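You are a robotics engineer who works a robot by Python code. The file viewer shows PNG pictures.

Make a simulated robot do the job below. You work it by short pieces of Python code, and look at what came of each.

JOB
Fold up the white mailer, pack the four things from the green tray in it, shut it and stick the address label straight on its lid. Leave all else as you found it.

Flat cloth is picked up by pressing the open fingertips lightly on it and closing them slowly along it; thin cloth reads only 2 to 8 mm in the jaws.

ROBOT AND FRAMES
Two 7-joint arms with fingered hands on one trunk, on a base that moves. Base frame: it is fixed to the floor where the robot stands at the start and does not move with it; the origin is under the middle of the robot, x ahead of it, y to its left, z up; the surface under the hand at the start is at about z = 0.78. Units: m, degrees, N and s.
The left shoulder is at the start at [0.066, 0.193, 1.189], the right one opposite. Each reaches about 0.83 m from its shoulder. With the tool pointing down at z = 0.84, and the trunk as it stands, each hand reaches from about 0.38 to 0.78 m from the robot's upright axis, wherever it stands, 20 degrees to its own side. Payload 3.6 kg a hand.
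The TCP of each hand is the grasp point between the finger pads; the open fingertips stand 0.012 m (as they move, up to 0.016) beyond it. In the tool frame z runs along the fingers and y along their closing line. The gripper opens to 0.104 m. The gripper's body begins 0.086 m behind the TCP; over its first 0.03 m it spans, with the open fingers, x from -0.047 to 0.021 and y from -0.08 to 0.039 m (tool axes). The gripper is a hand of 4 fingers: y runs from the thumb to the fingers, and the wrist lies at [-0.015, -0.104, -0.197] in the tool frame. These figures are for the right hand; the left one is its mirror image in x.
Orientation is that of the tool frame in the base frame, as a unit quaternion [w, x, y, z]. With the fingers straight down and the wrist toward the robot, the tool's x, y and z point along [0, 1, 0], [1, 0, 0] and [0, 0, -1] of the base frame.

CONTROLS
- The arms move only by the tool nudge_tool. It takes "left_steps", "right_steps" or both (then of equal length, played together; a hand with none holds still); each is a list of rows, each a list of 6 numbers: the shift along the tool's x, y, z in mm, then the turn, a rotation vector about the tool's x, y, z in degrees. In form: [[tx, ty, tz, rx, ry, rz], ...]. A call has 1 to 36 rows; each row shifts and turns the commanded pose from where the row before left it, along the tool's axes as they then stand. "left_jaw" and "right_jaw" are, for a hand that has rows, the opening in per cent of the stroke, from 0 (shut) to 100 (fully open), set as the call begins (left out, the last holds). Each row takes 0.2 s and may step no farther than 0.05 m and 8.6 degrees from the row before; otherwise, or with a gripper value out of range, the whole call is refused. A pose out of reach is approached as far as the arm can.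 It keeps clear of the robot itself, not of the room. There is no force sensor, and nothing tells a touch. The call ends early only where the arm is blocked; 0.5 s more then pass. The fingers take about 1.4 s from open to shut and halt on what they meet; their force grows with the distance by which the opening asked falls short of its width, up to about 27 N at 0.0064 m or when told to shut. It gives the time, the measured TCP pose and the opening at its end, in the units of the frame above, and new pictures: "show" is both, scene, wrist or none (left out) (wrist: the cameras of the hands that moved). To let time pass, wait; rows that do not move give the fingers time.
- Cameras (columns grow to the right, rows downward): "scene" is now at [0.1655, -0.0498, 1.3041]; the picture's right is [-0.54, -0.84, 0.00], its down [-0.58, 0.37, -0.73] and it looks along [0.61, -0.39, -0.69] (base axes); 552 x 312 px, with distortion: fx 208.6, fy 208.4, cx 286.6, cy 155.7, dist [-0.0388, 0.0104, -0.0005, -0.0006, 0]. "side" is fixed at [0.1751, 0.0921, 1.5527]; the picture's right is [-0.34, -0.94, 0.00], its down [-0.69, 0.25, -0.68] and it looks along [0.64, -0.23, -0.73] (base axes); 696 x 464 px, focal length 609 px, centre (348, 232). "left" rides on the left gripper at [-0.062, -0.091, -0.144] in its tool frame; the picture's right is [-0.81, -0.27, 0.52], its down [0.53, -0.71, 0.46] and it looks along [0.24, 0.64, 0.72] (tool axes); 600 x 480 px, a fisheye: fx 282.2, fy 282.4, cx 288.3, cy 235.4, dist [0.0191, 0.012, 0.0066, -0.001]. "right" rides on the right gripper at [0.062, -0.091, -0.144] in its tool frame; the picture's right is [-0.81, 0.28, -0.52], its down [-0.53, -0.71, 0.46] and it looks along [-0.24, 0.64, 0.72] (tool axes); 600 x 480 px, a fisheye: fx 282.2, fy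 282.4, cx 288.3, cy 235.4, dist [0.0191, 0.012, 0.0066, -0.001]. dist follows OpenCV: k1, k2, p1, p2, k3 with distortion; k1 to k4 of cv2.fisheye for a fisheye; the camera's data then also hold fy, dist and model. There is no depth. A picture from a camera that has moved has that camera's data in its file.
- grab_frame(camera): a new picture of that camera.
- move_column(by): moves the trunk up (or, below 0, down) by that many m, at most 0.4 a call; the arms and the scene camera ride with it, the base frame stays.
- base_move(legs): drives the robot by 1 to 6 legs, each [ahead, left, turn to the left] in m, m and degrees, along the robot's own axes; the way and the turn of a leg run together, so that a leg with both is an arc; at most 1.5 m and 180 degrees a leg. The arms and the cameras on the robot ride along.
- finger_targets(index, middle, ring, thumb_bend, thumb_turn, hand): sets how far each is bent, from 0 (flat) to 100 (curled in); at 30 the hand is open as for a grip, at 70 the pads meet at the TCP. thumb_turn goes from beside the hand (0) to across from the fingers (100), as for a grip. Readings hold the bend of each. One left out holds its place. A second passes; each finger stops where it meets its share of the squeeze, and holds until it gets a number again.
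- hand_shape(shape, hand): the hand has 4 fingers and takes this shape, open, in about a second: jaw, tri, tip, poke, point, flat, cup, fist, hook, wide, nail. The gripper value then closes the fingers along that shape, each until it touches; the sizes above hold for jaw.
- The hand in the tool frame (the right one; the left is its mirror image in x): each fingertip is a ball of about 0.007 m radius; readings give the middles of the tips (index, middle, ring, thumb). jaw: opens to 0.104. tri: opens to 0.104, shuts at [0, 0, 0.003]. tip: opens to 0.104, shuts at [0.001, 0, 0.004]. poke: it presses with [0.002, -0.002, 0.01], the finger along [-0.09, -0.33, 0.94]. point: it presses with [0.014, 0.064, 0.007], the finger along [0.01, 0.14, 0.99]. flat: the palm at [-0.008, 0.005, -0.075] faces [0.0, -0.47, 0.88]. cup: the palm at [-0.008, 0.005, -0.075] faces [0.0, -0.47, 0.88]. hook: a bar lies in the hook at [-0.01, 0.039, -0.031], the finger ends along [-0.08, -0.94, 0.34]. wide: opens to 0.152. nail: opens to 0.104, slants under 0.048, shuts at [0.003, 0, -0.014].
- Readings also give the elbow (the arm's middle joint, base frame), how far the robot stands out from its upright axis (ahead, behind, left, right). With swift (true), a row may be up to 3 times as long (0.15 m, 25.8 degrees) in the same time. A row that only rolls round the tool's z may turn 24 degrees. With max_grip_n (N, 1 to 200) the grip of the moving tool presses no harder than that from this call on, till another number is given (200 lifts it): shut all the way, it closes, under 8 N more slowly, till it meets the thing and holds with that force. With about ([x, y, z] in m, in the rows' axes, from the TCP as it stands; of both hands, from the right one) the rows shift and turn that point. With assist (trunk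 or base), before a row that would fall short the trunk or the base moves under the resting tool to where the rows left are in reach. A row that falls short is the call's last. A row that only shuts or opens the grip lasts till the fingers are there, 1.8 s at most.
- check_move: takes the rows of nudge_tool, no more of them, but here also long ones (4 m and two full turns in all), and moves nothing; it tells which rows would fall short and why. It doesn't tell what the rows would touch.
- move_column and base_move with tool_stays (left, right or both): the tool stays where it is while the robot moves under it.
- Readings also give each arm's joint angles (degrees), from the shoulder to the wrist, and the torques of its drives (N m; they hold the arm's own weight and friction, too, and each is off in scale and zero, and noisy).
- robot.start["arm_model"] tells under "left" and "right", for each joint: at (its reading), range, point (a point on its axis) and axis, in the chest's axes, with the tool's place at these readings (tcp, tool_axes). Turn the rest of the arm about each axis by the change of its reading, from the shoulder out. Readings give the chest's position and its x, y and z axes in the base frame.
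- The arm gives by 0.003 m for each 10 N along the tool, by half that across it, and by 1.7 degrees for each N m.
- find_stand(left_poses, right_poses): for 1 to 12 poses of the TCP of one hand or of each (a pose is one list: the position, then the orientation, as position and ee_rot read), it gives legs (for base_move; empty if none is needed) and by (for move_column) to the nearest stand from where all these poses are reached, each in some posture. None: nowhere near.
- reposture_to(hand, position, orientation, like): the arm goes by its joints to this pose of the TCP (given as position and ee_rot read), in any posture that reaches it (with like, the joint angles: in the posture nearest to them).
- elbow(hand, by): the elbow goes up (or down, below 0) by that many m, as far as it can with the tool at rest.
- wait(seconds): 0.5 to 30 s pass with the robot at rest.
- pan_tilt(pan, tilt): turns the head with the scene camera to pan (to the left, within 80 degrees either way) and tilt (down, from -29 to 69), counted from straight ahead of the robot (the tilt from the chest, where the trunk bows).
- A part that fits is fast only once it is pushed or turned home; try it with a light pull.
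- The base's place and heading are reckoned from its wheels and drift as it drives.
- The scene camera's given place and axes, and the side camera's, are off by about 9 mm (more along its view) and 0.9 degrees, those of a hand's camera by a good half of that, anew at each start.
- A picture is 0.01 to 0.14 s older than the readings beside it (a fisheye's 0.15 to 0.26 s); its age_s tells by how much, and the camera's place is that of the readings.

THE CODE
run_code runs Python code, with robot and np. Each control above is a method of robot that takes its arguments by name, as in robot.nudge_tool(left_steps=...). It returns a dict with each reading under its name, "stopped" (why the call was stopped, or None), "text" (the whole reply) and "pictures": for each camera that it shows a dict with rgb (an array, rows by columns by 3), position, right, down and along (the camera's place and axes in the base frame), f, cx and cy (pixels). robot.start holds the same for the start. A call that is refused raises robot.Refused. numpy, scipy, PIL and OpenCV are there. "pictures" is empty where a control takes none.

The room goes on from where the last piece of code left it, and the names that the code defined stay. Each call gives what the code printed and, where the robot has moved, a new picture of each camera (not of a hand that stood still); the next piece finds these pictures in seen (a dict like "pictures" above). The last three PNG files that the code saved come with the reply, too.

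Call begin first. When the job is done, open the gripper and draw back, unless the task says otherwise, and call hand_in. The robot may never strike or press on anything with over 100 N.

Request:
begin()

```text
The code runs in /workdir/runs/start0.
time: 0.0
left_position: [0.581, 0.0278, 1.0751]
left_ee_rot: [0.0, 0.707, 0.707, 0.0]
left_width: 0.1036
left_shape: jaw
left_bend: [30.0, 30.0, 30.0, 30.0, 97.0]
left_fingertips: [[-0.0056, 0.0577, 0.0032], [0.0111, 0.0586, 0.0034], [0.0282, 0.0601, 0.0], [-0.0002, -0.0594, 0.0019]]
left_joint angles: [91.8, 9.2, -39.3, 96.0, 26.2, -111.7, 43.4]
left_joint torques: [17.16, -1.1, 5.33, 3.39, -0.49, 0.6, -0.2]
left_elbow: [0.3542, 0.2243, 1.081]
right_position: [0.4089, -0.3795, 1.0169]
right_ee_rot: [0.0, 0.708, 0.707, 0.0]
right_width: 0.1032
right_shape: jaw
right_bend: [30.0, 30.0, 30.0, 30.0, 97.0]
right_fingertips: [[0.0066, 0.0582, 0.0036], [-0.0104, 0.0597, 0.0049], [-0.0275, 0.0584, 0.0], [0.0004, -0.0591, 0.003]]
right_joint angles: [20.6, 145.6, -30.4, 128.5, 30.7, -1.5, 104.7]
right_joint torques: [5.24, 8.69, 3.68, -4.82, -0.03, -0.1, 0.12]
right_elbow: [0.118, -0.3806, 1.4314]
trunk travel left (down, up): [-0.421, 0.115]
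robot x, y, heading: [0.0015, 0.0011, 0.0]
stands out: [0.657, 0.26, 0.292, 0.47]
chest position: [0.0482, -0.0001, 1.1977]
chest axes: [[0.8957, 0.0, -0.4446], [0.0, 1.0, 0.0], [0.4446, 0.0, 0.8957]]
head pan, tilt: [-32.8, 43.3]
at 0 s; pictures: scene, right, left, side
```

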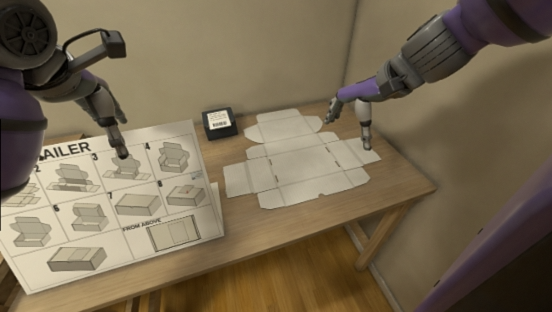

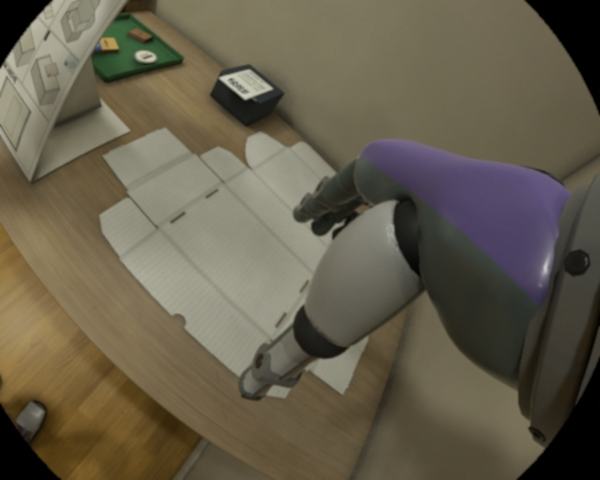

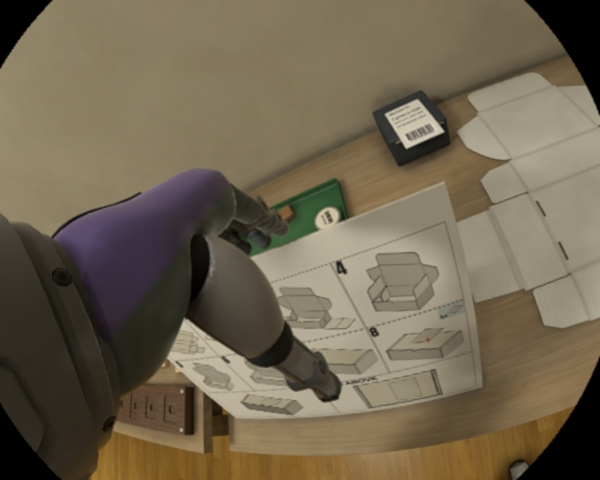

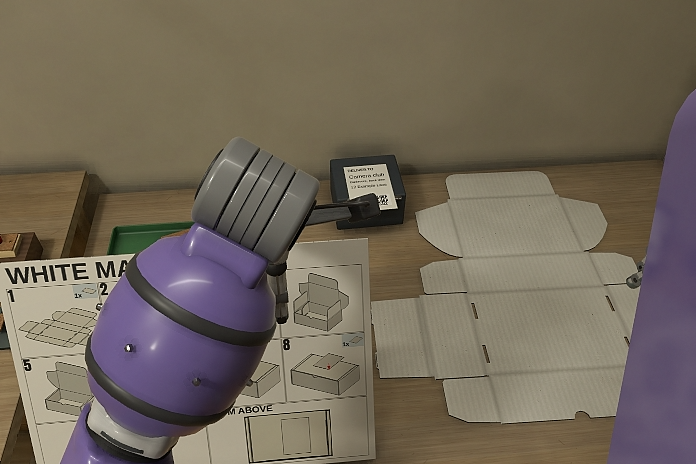

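```python
import numpy as np, cv2, json
from PIL import Image
print(robot.start.keys())
for k,v in robot.start.items():
    if k not in('pictures','text'): print(k, v)
for k,v in robot.start['pictures'].items():
    print(k, {a:(b if a!='rgb' else b.shape) for a,b in v.items()})
import os; print(os.listdir('.'))
def up(img,name,box=None,s=3):
    im=Image.fromarray(img)
    if box: im=im.crop(box)
    im=im.resize((int(im.width*s),int(im.height*s)),Image.LANCZOS); im.save(name)
P=robot.start['pictures']
up(P['side']['rgb'],'a.png',(330,140,696,464),3.5)
up(P['scene']['rgb'],'b.png',(0,100,280,312),4)
up(P['left']['rgb'],'c.png',(150,150,520,440),3.5)
```

```text
dict_keys(['stopped', 'text', 'time', 'left_position', 'left_ee_rot', 'left_width', 'left_shape', 'left_bend', 'left_fingertips', 'left_joint angles', 'left_joint torques', 'left_elbow', 'right_position', 'right_ee_rot', 'right_width', 'right_shape', 'right_bend', 'right_fingertips', 'right_joint angles', 'right_joint torques', 'right_elbow', 'trunk travel left (down, up)', 'robot x, y, heading', 'stands out', 'chest position', 'chest axes', 'head pan, tilt', 'pictures', 'arm_model'])
stopped None
time 0.0
left_position [0.581, 0.0278, 1.0751]
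left_ee_rot [0.0, 0.707, 0.707, 0.0]
left_width 0.1036
left_shape jaw
left_bend [30.0, 30.0, 30.0, 30.0, 97.0]
left_fingertips [[-0.0056, 0.0577, 0.0032], [0.0111, 0.0586, 0.0034], [0.0282, 0.0601, 0.0], [-0.0002, -0.0594, 0.0019]]
left_joint angles [91.8, 9.2, -39.3, 96.0, 26.2, -111.7, 43.4]
left_joint torques [17.16, -1.1, 5.33, 3.39, -0.49, 0.6, -0.2]
left_elbow [0.3542, 0.2243, 1.081]
right_position [0.4089, -0.3795, 1.0169]
right_ee_rot [0.0, 0.708, 0.707, 0.0]
right_width 0.1032
right_shape jaw
right_bend [30.0, 30.0, 30.0, 30.0, 97.0]
right_fingertips [[0.0066, 0.0582, 0.0036], [-0.0104, 0.0597, 0.0049], [-0.0275, 0.0584, 0.0], [0.0004, -0.0591, 0.003]]
right_joint angles [20.6, 145.6, -30.4, 128.5, 30.7, -1.5, 104.7]
right_joint torques [5.24, 8.69, 3.68, -4.82, -0.03, -0.1, 0.12]
right_elbow [0.118, -0.3806, 1.4314]
trunk travel left (down, up) [-0.421, 0.115]
robot x, y, heading [0.0015, 0.0011, 0.0]
stands out [0.657, 0.26, 0.292, 0.47]
chest position [0.0482, -0.0001, 1.1977]
chest axes [[0.8957, 0.0, -0.4446], [0.0, 1.0, 0.0], [0.4446, 0.0, 0.8957]]
head pan, tilt [-32.8, 43.3]
arm_model {'left': {'at': [91.79, 9.16, -39.34, 96.02, 26.15, -111.65, 43.45], 'range': [[-66.0, 170.0], [-23.0, 147.0], [-147.0, 147.0], [2.0, 144.0], [-164.0, 164.0], [-115.0, 115.0], [-172.0, 172.0]], 'point': [[0.02, 0.1246, 0.0], [0.02, 0.1926, 0.0], [0.1124, 0.2075, 0.0029], [0.3301, 0.224, 0.0323], [0.3564, 0.1678, 0.1064], [0.3511, 0.0427, 0.2569], [0.4003, 0.0427, 0.2323]], 'axis': [[0.0, -1.0, 0.0], [-0.0312, 0.0, 0.9995], [-0.9868, -0.1592, -0.0308], [0.1429, -0.7636, -0.6297], [0.0272, 0.639, -0.7687], [-0.3078, -0.7263, -0.6146], [-0.894, -0.0003, 0.4481]], 'slides': [False, False, False, False, False, False, False], 'tcp': [0.5323, 0.0277, 0.1266], 'tool_axes': [[-0.0004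, 1.0, -0.0002], [0.8959, 0.0004, 0.4443], [0.4443, 0.0, -0.8959]]}, 'right': {'at': [20.61, 145.62, -30.45, 128.53, 30.68, -1.45, 104.69], 'range': [[-66.0, 170.0], [-23.0, 147.0], [-147.0, 147.0], [2.0, 144.0], [-164.0, 164.0], [-115.0, 115.0], [-172.0, 172.0]], 'point': [[0.02, -0.1246, 0.0], [0.02, -0.1926, 0.0], [-0.0072, -0.2455, 0.0723], [-0.0442, -0.381, 0.242], [0.0478, -0.3992, 0.2185], [0.2223, -0.3944, 0.1297], [0.2715, -0.3944, 0.1051]], 'axis': [[0.0, -1.0, 0.0], [-0.936, 0.0, -0.352], [-0.2905, -0.5647, 0.7725], [0.303, 0.7115, 0.634], [0.891, 0.0246, -0.4534], [0.4331, 0.2536, 0.8649], [0.8941, 0.0001, -0.4478]], 'slides': [False, False, False, False, False, False, False], 'tcp': [0.4035, -0.3794, -0.0005], 'tool_axes': [[-0.0001, 1.0, 0.0], [0.8957, 0.0001, 0.4446], [0.4446, 0.0, -0.8957]]}}
scene {'position': array([ 0.1655, -0.0498,  1.3041]), 'right': array([-0.5411, -0.8409,  0.    ]), 'down': array([-0.5763,  0.3708, -0.7283]), 'along': array([ 0.6124, -0.3941, -0.6853]), 'f': 208.6, 'cx': 286.6, 'cy': 155.7, 'fy': 208.4, 'dist': array([-0.0388,  0.0104, -0.0005, -0.0006,  0.    ]), 'model': 'radial', 'age_s': 0.114, 'rgb': (312, 552, 3)}
right {'position': array([ 0.3178, -0.3163,  1.1618]), 'right': array([ 0.2744, -0.8106,  0.5173]), 'down': array([-0.7133, -0.5324, -0.4558]), 'along': array([ 0.6449, -0.2439, -0.7244]), 'f': 282.2, 'cx': 288.3, 'cy': 235.4, 'fy': 282.4, 'dist': array([ 0.0191,  0.012 ,  0.0066, -0.001 ]), 'model': 'fisheye', 'age_s': 0.215, 'rgb': (480, 600, 3)}
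left {'position': array([ 0.4891, -0.0345,  1.2187]), 'right': array([-0.2742, -0.8097, -0.5189]), 'down': array([-0.7143,  0.5328, -0.4539]), 'along': array([ 0.644 ,  0.2462, -0.7244]), 'f': 282.2, 'cx': 288.3, 'cy': 235.4, 'fy': 282.4, 'dist': array([ 0.0191,  0.012 ,  0.0066, -0.001 ]), 'model': 'fisheye', 'age_s': 0.197, 'rgb': (480, 600, 3)}
side {'position': array([0.1751, 0.0921, 1.5527]), 'right': array([-0.3368, -0.9416,  0.    ]), 'down': array([-0.6917,  0.2474, -0.6785]), 'along': array([ 0.6388, -0.2285, -0.7346]), 'f': 609.3, 'cx': 348.0, 'cy': 232.0, 'age_s': 0.099, 'rgb': (464, 696, 3)}
['now.json', '.link', '.new', '.mark', '.shown', 'printed.txt', 'pics']
at 0 s; pictures: a.png, b.png, c.png
```

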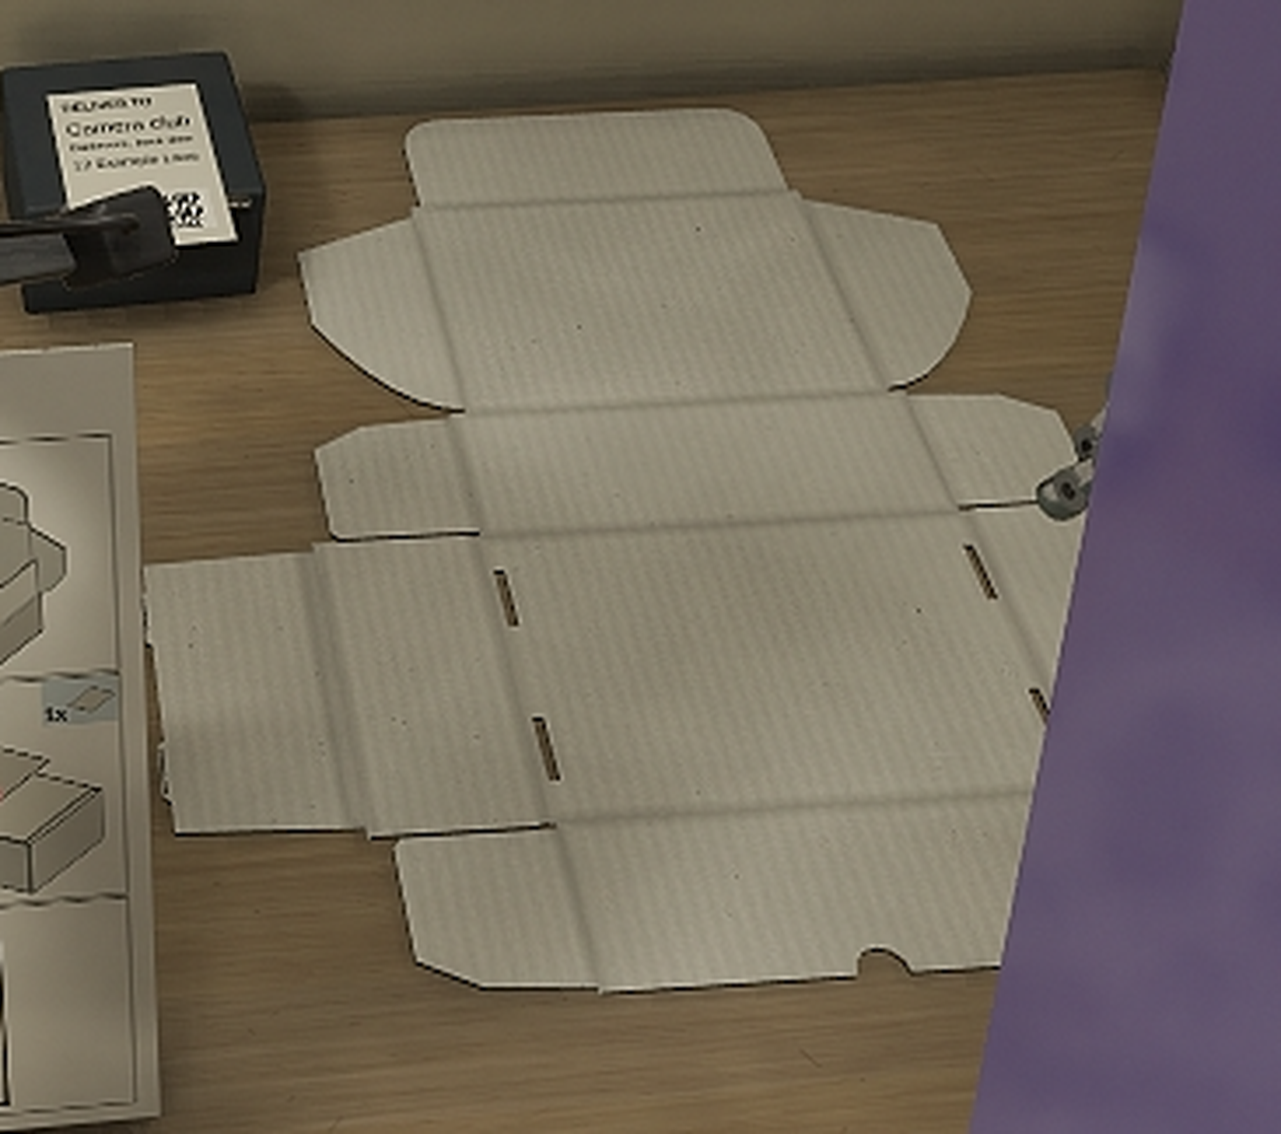

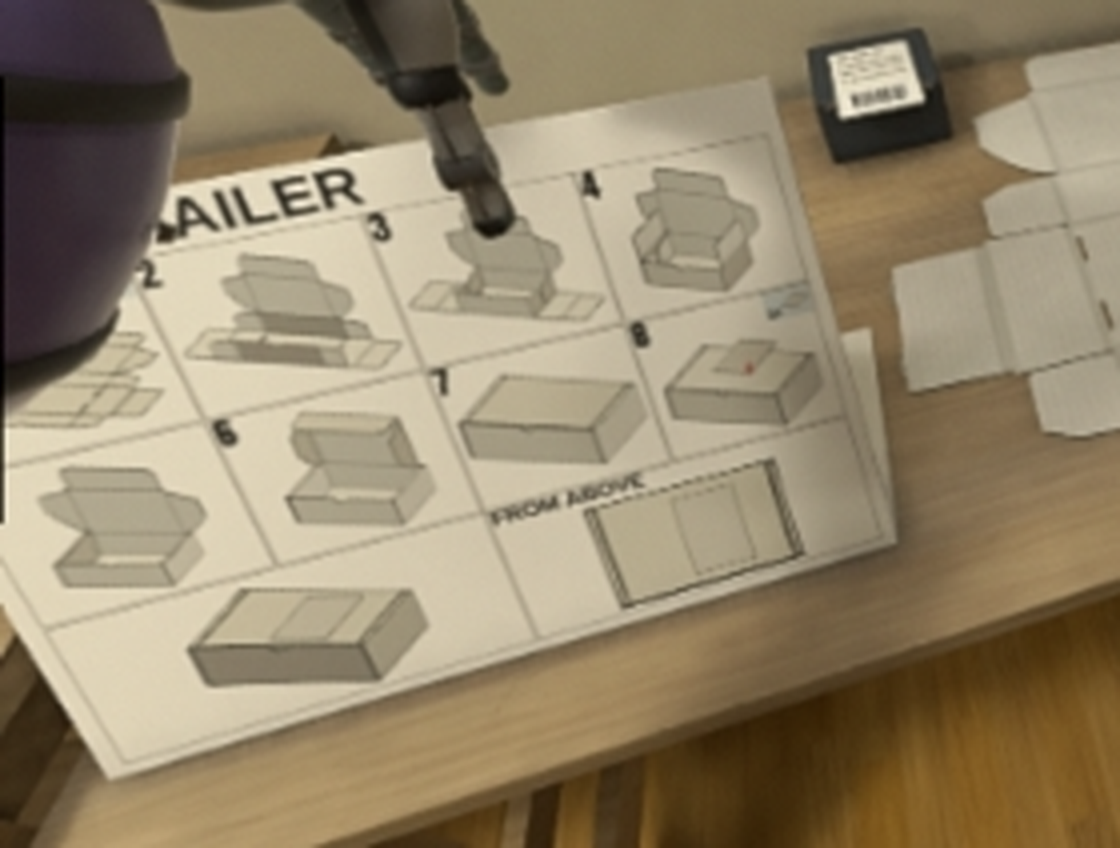

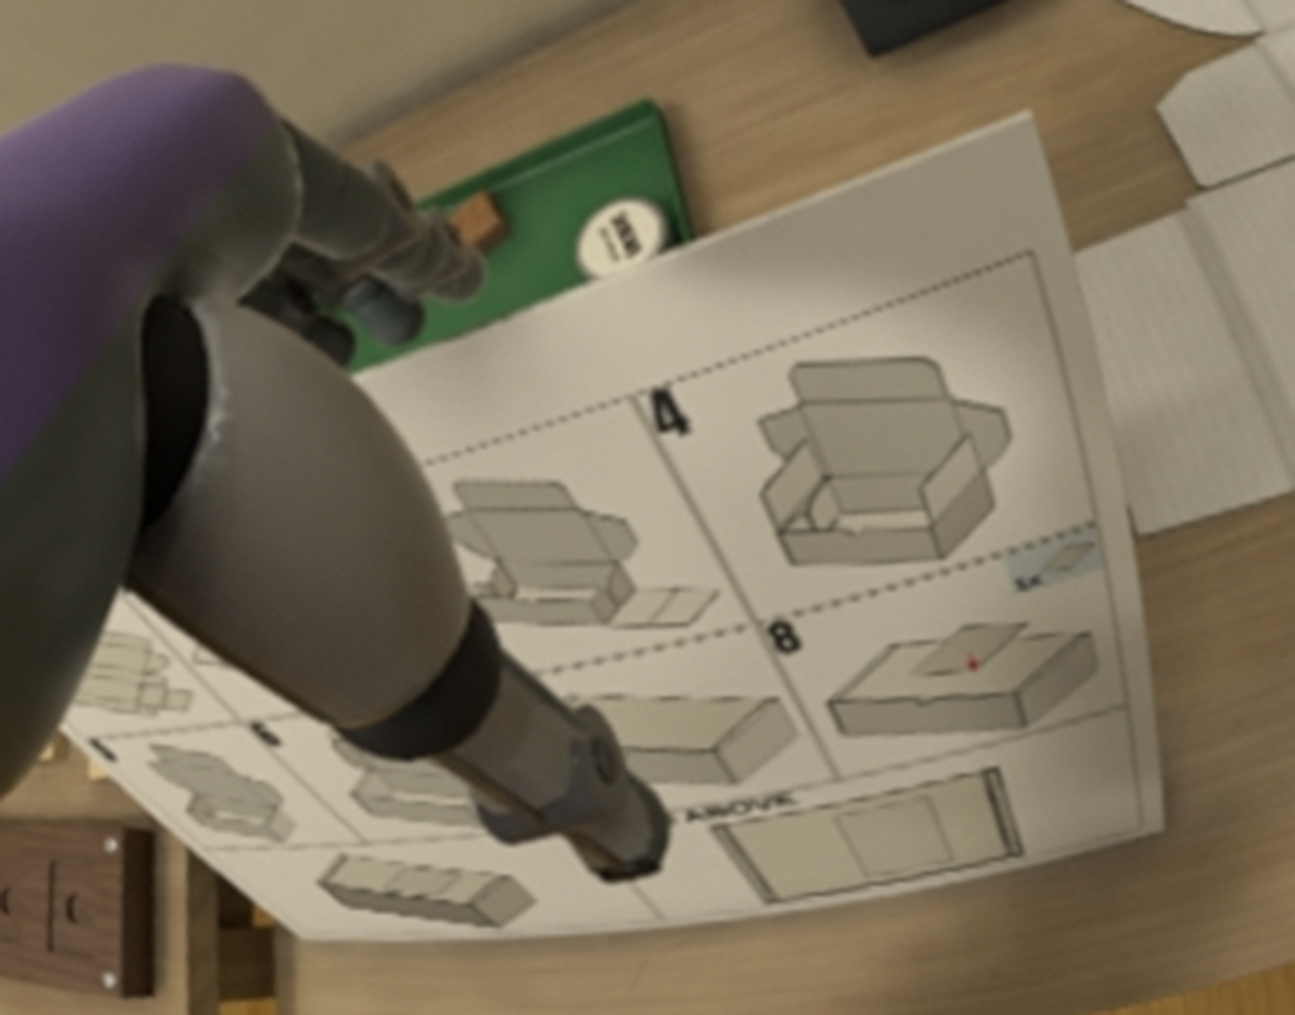

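```python
import time
lib = r'''
import numpy as np, cv2
from PIL import Image, ImageDraw
from scipy.spatial.transform import Rotation as Rot, Slerp
np.set_printoptions(precision=4, suppress=True, linewidth=160)
def A(*a): return np.array(a if len(a)>1 else a[0],float)
def unit(v): v=np.array(v,float); return v/np.linalg.norm(v)
def q2R(q): return Rot.from_quat([q[1],q[2],q[3],q[0]]).as_matrix()
def R2q(R):
    q=Rot.from_matrix(R).as_quat(); return [float(q[3]),float(q[0]),float(q[1]),float(q[2])]
def rotv(ax,deg): return Rot.from_rotvec(unit(ax)*np.radians(deg)).as_matrix()
def camR(c): return np.stack([c['right'],c['down'],c['along']],1)
def proj(c,P):
    P=np.atleast_2d(np.array(P,float)); X=(P-c['position'])@camR(c)
    f=c['f']; fy=c.get('fy',f); m=c.get('model')
    if m=='fisheye':
        r=np.hypot(X[:,0],X[:,1]); th=np.arctan2(r,X[:,2]); k=c['dist']
        td=th*(1+k[0]*th**2+k[1]*th**4+k[2]*th**6+k[3]*th**8)
        s=td/np.maximum(r,1e-9); x=X[:,0]*s; y=X[:,1]*s
    else:
        x=X[:,0]/X[:,2]; y=X[:,1]/X[:,2]
        if m=='radial':
            k1,k2,p1,p2,k3=c['dist']; r2=x*x+y*y; g=1+k1*r2+k2*r2**2+k3*r2**3
            x,y=x*g+2*p1*x*y+p2*(r2+2*x*x), y*g+p1*(r2+2*y*y)+2*p2*x*y
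    return np.stack([f*x+c['cx'],fy*y+c['cy']],1)
def ray(c,uv):
    uv=np.atleast_2d(np.array(uv,float)); f=c['f']; fy=c.get('fy',f); m=c.get('model')
    x=(uv[:,0]-c['cx'])/f; y=(uv[:,1]-c['cy'])/fy
    if m=='fisheye':
        td=np.hypot(x,y); th=td.copy(); k=c['dist']
        for i in range(20): th=td/(1+k[0]*th**2+k[1]*th**4+k[2]*th**6+k[3]*th**8)
        s=np.sin(th)/np.maximum(td,1e-9); d=np.stack([x*s,y*s,np.cos(th)],1)
    else:
        if m=='radial':
            k1,k2,p1,p2,k3=c['dist']; x0,y0=x.copy(),y.copy()
            for i in range(20):
                r2=x*x+y*y; g=1+k1*r2+k2*r2**2+k3*r2**3
                x,y=(x0-2*p1*x*y-p2*(r2+2*x*x))/g,(y0-p1*(r2+2*y*y)-2*p2*x*y)/g
        d=np.stack([x,y,np.ones_like(x)],1); d/=np.linalg.norm(d,axis=1)[:,None]
    return d@camR(c).T
def onz(c,uv,z):
    d=ray(c,uv); t=(z-c['position'][2])/d[:,2]; return c['position']+d*t[:,None]
def onplane(c,uv,p0,n):
    d=ray(c,uv); t=((A(p0)-c['position'])@A(n))/(d@A(n)); return c['position']+d*t[:,None]
def tri(obs):
    M=np.zeros((3,3)); b=np.zeros(3)
    for c,uv in obs:
        d=ray(c,uv)[0]; Q=np.eye(3)-np.outer(d,d); M+=Q; b+=Q@c['position']
    p=np.linalg.solve(M,b)
    return p,[float(np.round(np.linalg.norm(np.cross(p-c['position'],ray(c,uv)[0])),4)) for c,uv in obs]
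def up(img,name,box=None,s=3,grid=0):
    im=Image.fromarray(img); 
    if box is None: box=(0,0,im.width,im.height)
    im=im.crop(box)
    im=im.resize((int(im.width*s),int(im.height*s)),Image.BICUBIC)
    if grid:
        d=ImageDraw.Draw(im)
        for u in range((box[0]//grid+1)*grid,box[2],grid):
            x=(u+.5-box[0])*s; d.line([x,0,x,8],fill=(255,255,0)); d.text((x+2,8),str(u),fill=(255,255,0))
            for v in range((box[1]//grid+1)*grid,box[3],grid):
                y=(v+.5-box[1])*s; d.ellipse([x-1,y-1,x+1,y+1],fill=(255,0,0))
        for v in range((box[1]//grid+1)*grid,box[3],grid):
            y=(v+.5-box[1])*s; d.line([0,y,8,y],fill=(255,255,0)); d.text((10,y-4),str(v),fill=(255,255,0))
    if name: im.save(name)
    return im
def ortho(c,name,x0,x1,y0,y1,z,res=0.0005,grid=0.05,gain=1.0):
    # top view: up = +x, right = -y
    xs=np.arange(x1,x0,-res); ys=np.arange(y1,y0,-res)
    Y,X=np.meshgrid(ys,xs); P=np.stack([X.ravel(),Y.ravel(),np.full(X.size,z)],1)
    uv=proj(c,P).astype(np.float32).reshape(X.shape+(2,))
    o=cv2.remap(c['rgb'],uv[...,0],uv[...,1],cv2.INTER_CUBIC)
    o=np.clip(o*gain,0,255).astype(np.uint8)
    im=Image.fromarray(o); d=ImageDraw.Draw(im)
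    if grid:
        for x in np.arange(np.ceil(x0/grid)*grid,x1,grid):
            r=(x1-x)/res; d.text((2,r-5),'%.2f'%x,fill=(255,255,0))
            for y in np.arange(np.ceil(y0/grid)*grid,y1,grid):
                cc=(y1-y)/res; d.line([cc-3,r,cc+3,r],fill=(255,0,0)); d.line([cc,r-3,cc,r+3],fill=(255,0,0))
        for y in np.arange(np.ceil(y0/grid)*grid,y1,grid):
            d.text(((y1-y)/res-12,2),'%.2f'%y,fill=(255,255,0))
    if name: im.save(name)
    return im
'''
open('lib.py','w').write(lib); exec(lib)
P=robot.start['pictures']
ortho(P['side'],'a.png',0.35,0.95,-0.65,0.05,0.78,0.0006)
ortho(P['right'],'b.png',0.35,0.95,-0.65,0.05,0.78,0.0006)
ortho(P['scene'],'c.png',0.2,1.0,-0.8,0.6,0.78,0.0011)
```

```text
at 0 s; pictures: a.png, b.png, c.png
```

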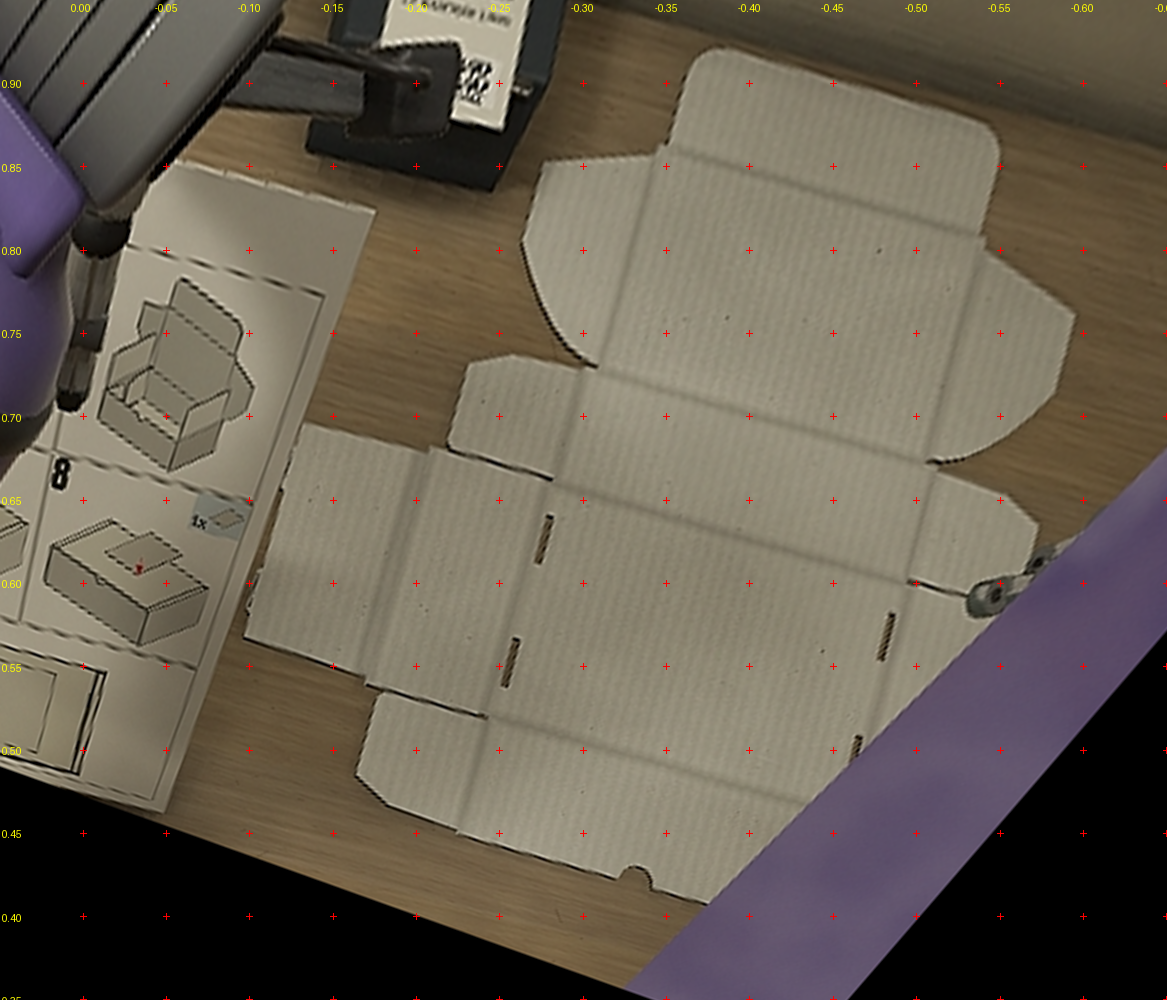

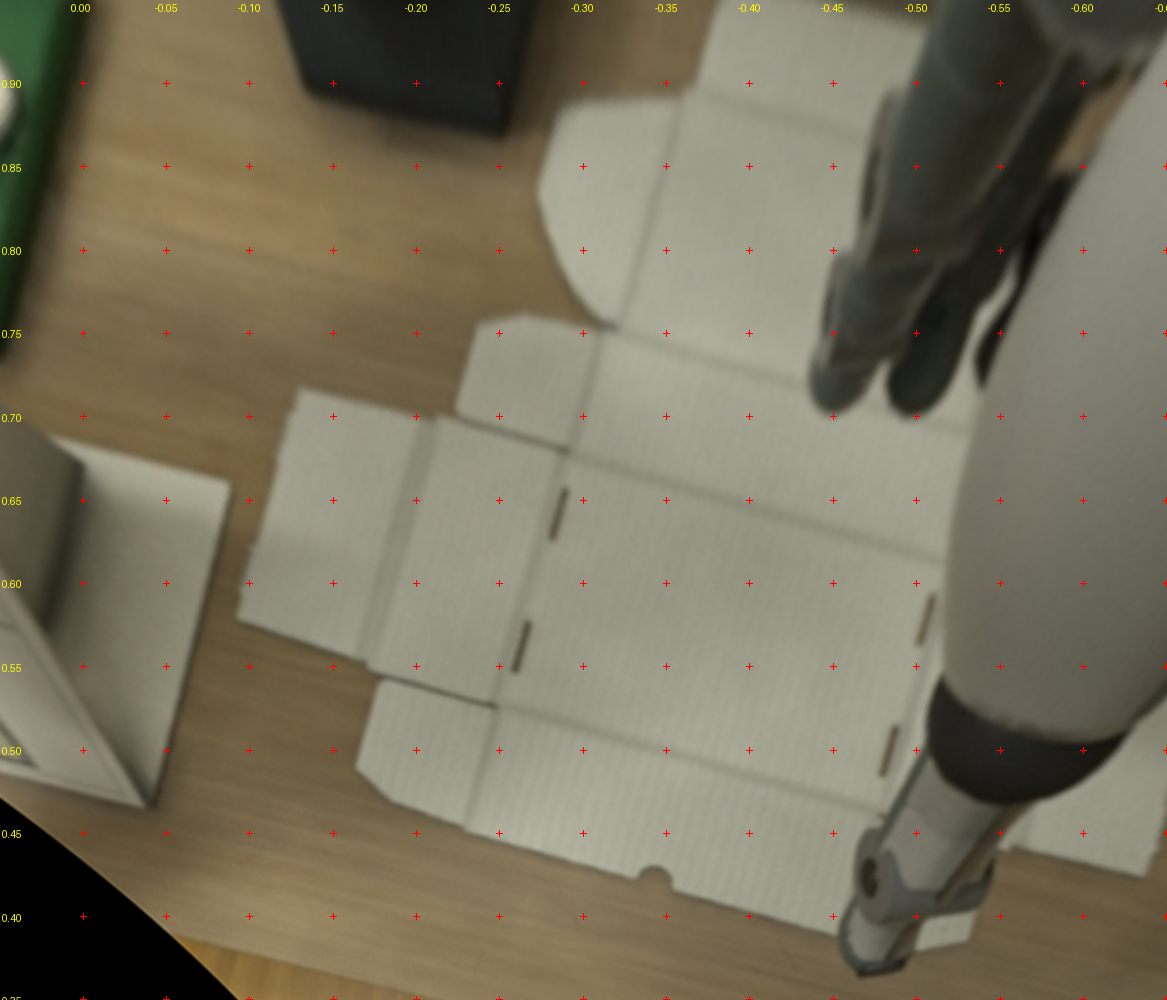

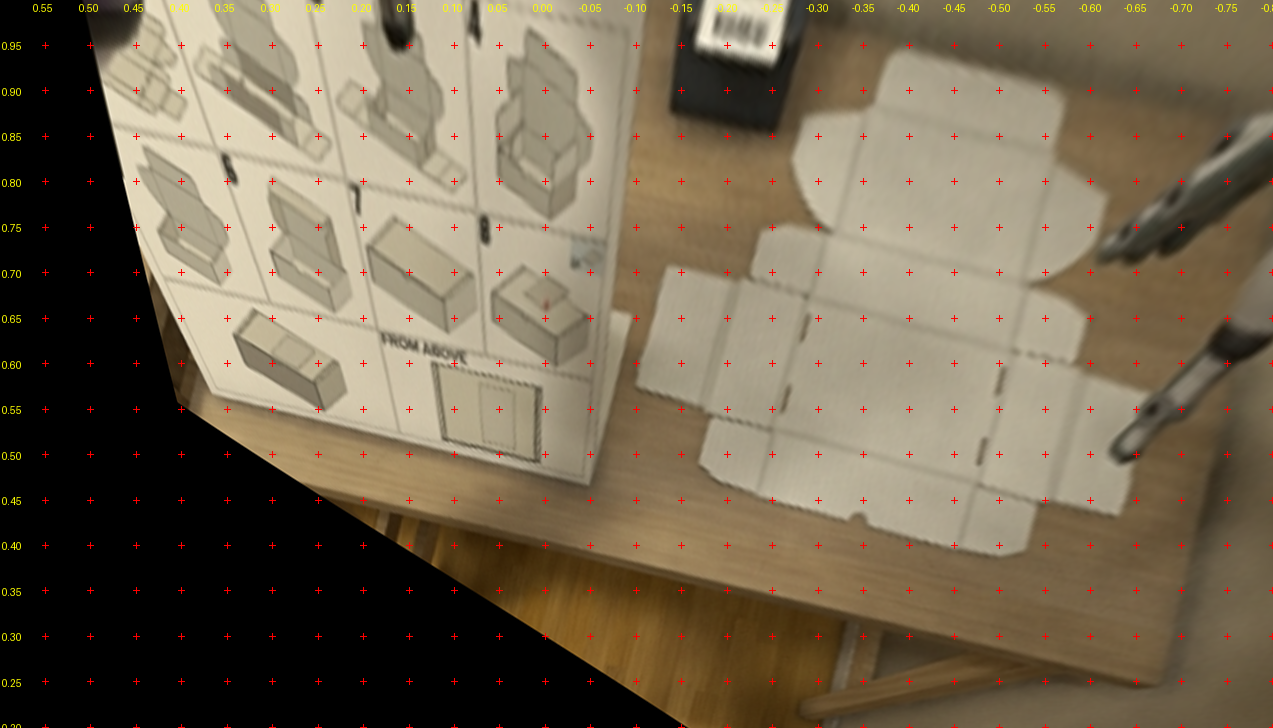

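```python
ims=[]; scans=[]
for pan,tilt in [(-75,30),(-75,65),(0,65),(0,30),(50,40),(-33,10)]:
    r=robot.pan_tilt(pan=pan,tilt=tilt); scans.append(r['pictures']['scene']); ims.append(r['pictures']['scene']['rgb'])
big=np.vstack([np.hstack(ims[0:2]),np.hstack(ims[2:4]),np.hstack(ims[4:6])])
up(big,'a.png',s=1.5)
r=robot.pan_tilt(pan=-33,tilt=43)
print(r['text'])
s=P['side']; rr=P['right']
# slots
for a,b in [((474.5,311),(179,217.5)),((486,353.5),(0,0))]:
    pass
```

```text
time: 11.1
left_position: [0.581, 0.0278, 1.0751]
left_ee_rot: [0.0, 0.707, 0.707, 0.0]
left_width: 0.1036
left_shape: jaw
left_bend: [30.0, 30.0, 30.0, 30.0, 97.0]
left_fingertips: [[-0.0056, 0.0577, 0.0032], [0.0111, 0.0586, 0.0034], [0.0282, 0.0601, 0.0], [-0.0002, -0.0594, 0.0019]]
left_joint angles: [91.8, 9.2, -39.3, 96.0, 26.2, -111.7, 43.4]
left_joint torques: [17.13, -0.89, 5.99, 2.99, -0.41, 0.6, -0.11]
left_elbow: [0.3542, 0.2243, 1.081]
right_position: [0.4089, -0.3795, 1.0169]
right_ee_rot: [0.0, 0.708, 0.707, 0.0]
right_width: 0.1032
right_shape: jaw
right_bend: [30.0, 30.0, 30.0, 30.0, 97.0]
right_fingertips: [[0.0066, 0.0582, 0.0036], [-0.0104, 0.0597, 0.0049], [-0.0275, 0.0584, 0.0], [0.0004, -0.0591, 0.003]]
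right_joint angles: [20.6, 145.6, -30.4, 128.5, 30.7, -1.5, 104.7]
right_joint torques: [5.01, 8.83, 3.5, -4.86, -0.02, -0.1, 0.1]
right_elbow: [0.118, -0.3806, 1.4314]
trunk travel left (down, up): [-0.421, 0.115]
robot x, y, heading: [0.0015, 0.0011, 0.0]
stands out: [0.657, 0.26, 0.292, 0.47]
chest position: [0.0482, -0.0001, 1.1977]
chest axes: [[0.8957, 0.0, -0.4446], [0.0, 1.0, 0.0], [0.4446, 0.0, 0.8957]]
head pan, tilt: [-33.0, 43.0]
at 11 s; pictures: scene, side, a.png
```

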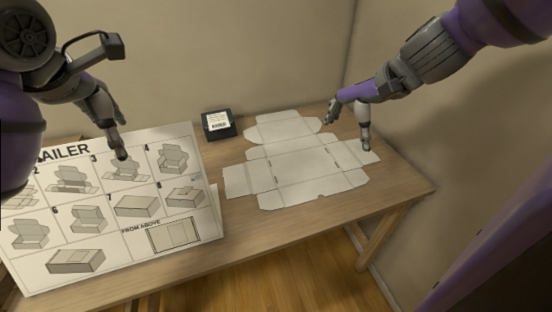

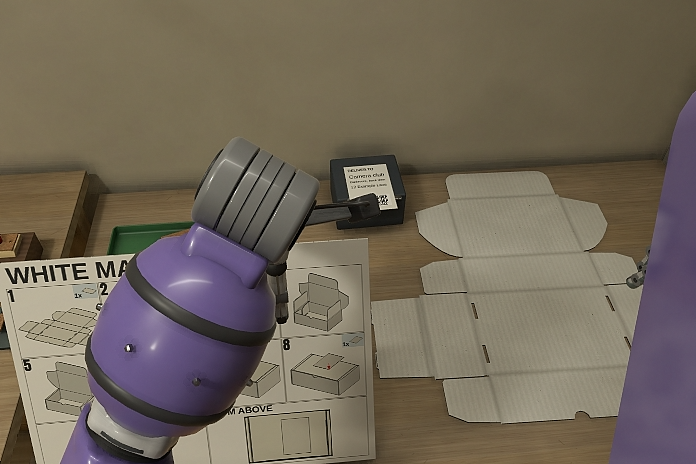

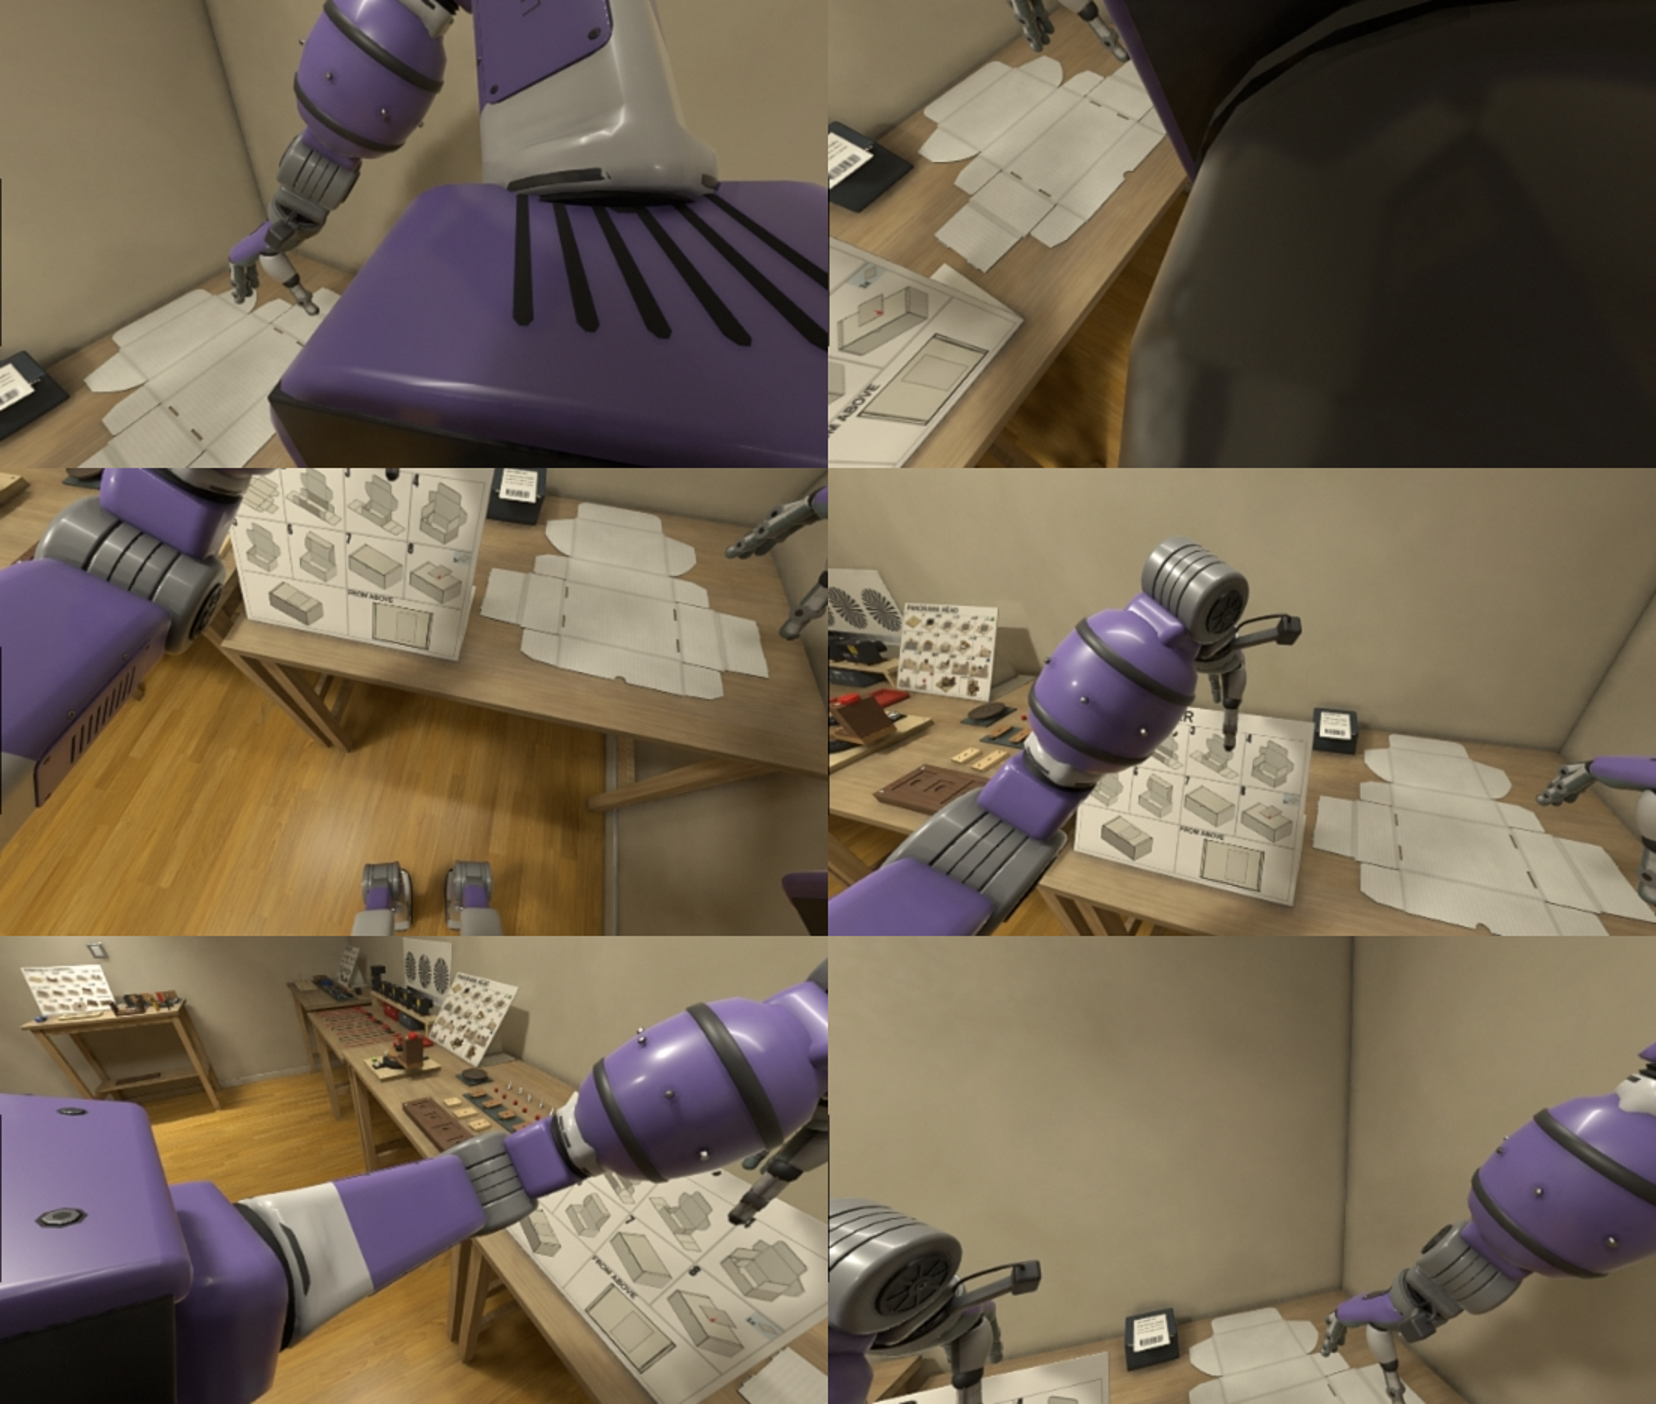

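```python
up(P['side']['rgb'],'a.png',(330,140,696,464),3.5,grid=20)
up(P['right']['rgb'],'b.png',(0,0,400,420),3,grid=20)
up(P['left']['rgb'],'c.png',(220,50,600,420),3.2,grid=20)
c=scans[2]
print(onz(c,[(403,200),(403,300),(412,300)],0))
print(onz(c,[(148,118),(551,205)],0.79))
```

```text
[[ 0.4454 -0.7232  0.    ]
 [-0.0793 -0.6052  0.    ]
 [-0.0801 -0.6526  0.    ]]
[[ 0.4993  0.3939  0.79  ]
 [ 0.2497 -0.6315  0.79  ]]
at 11 s; pictures: a.png, b.png, c.png
```

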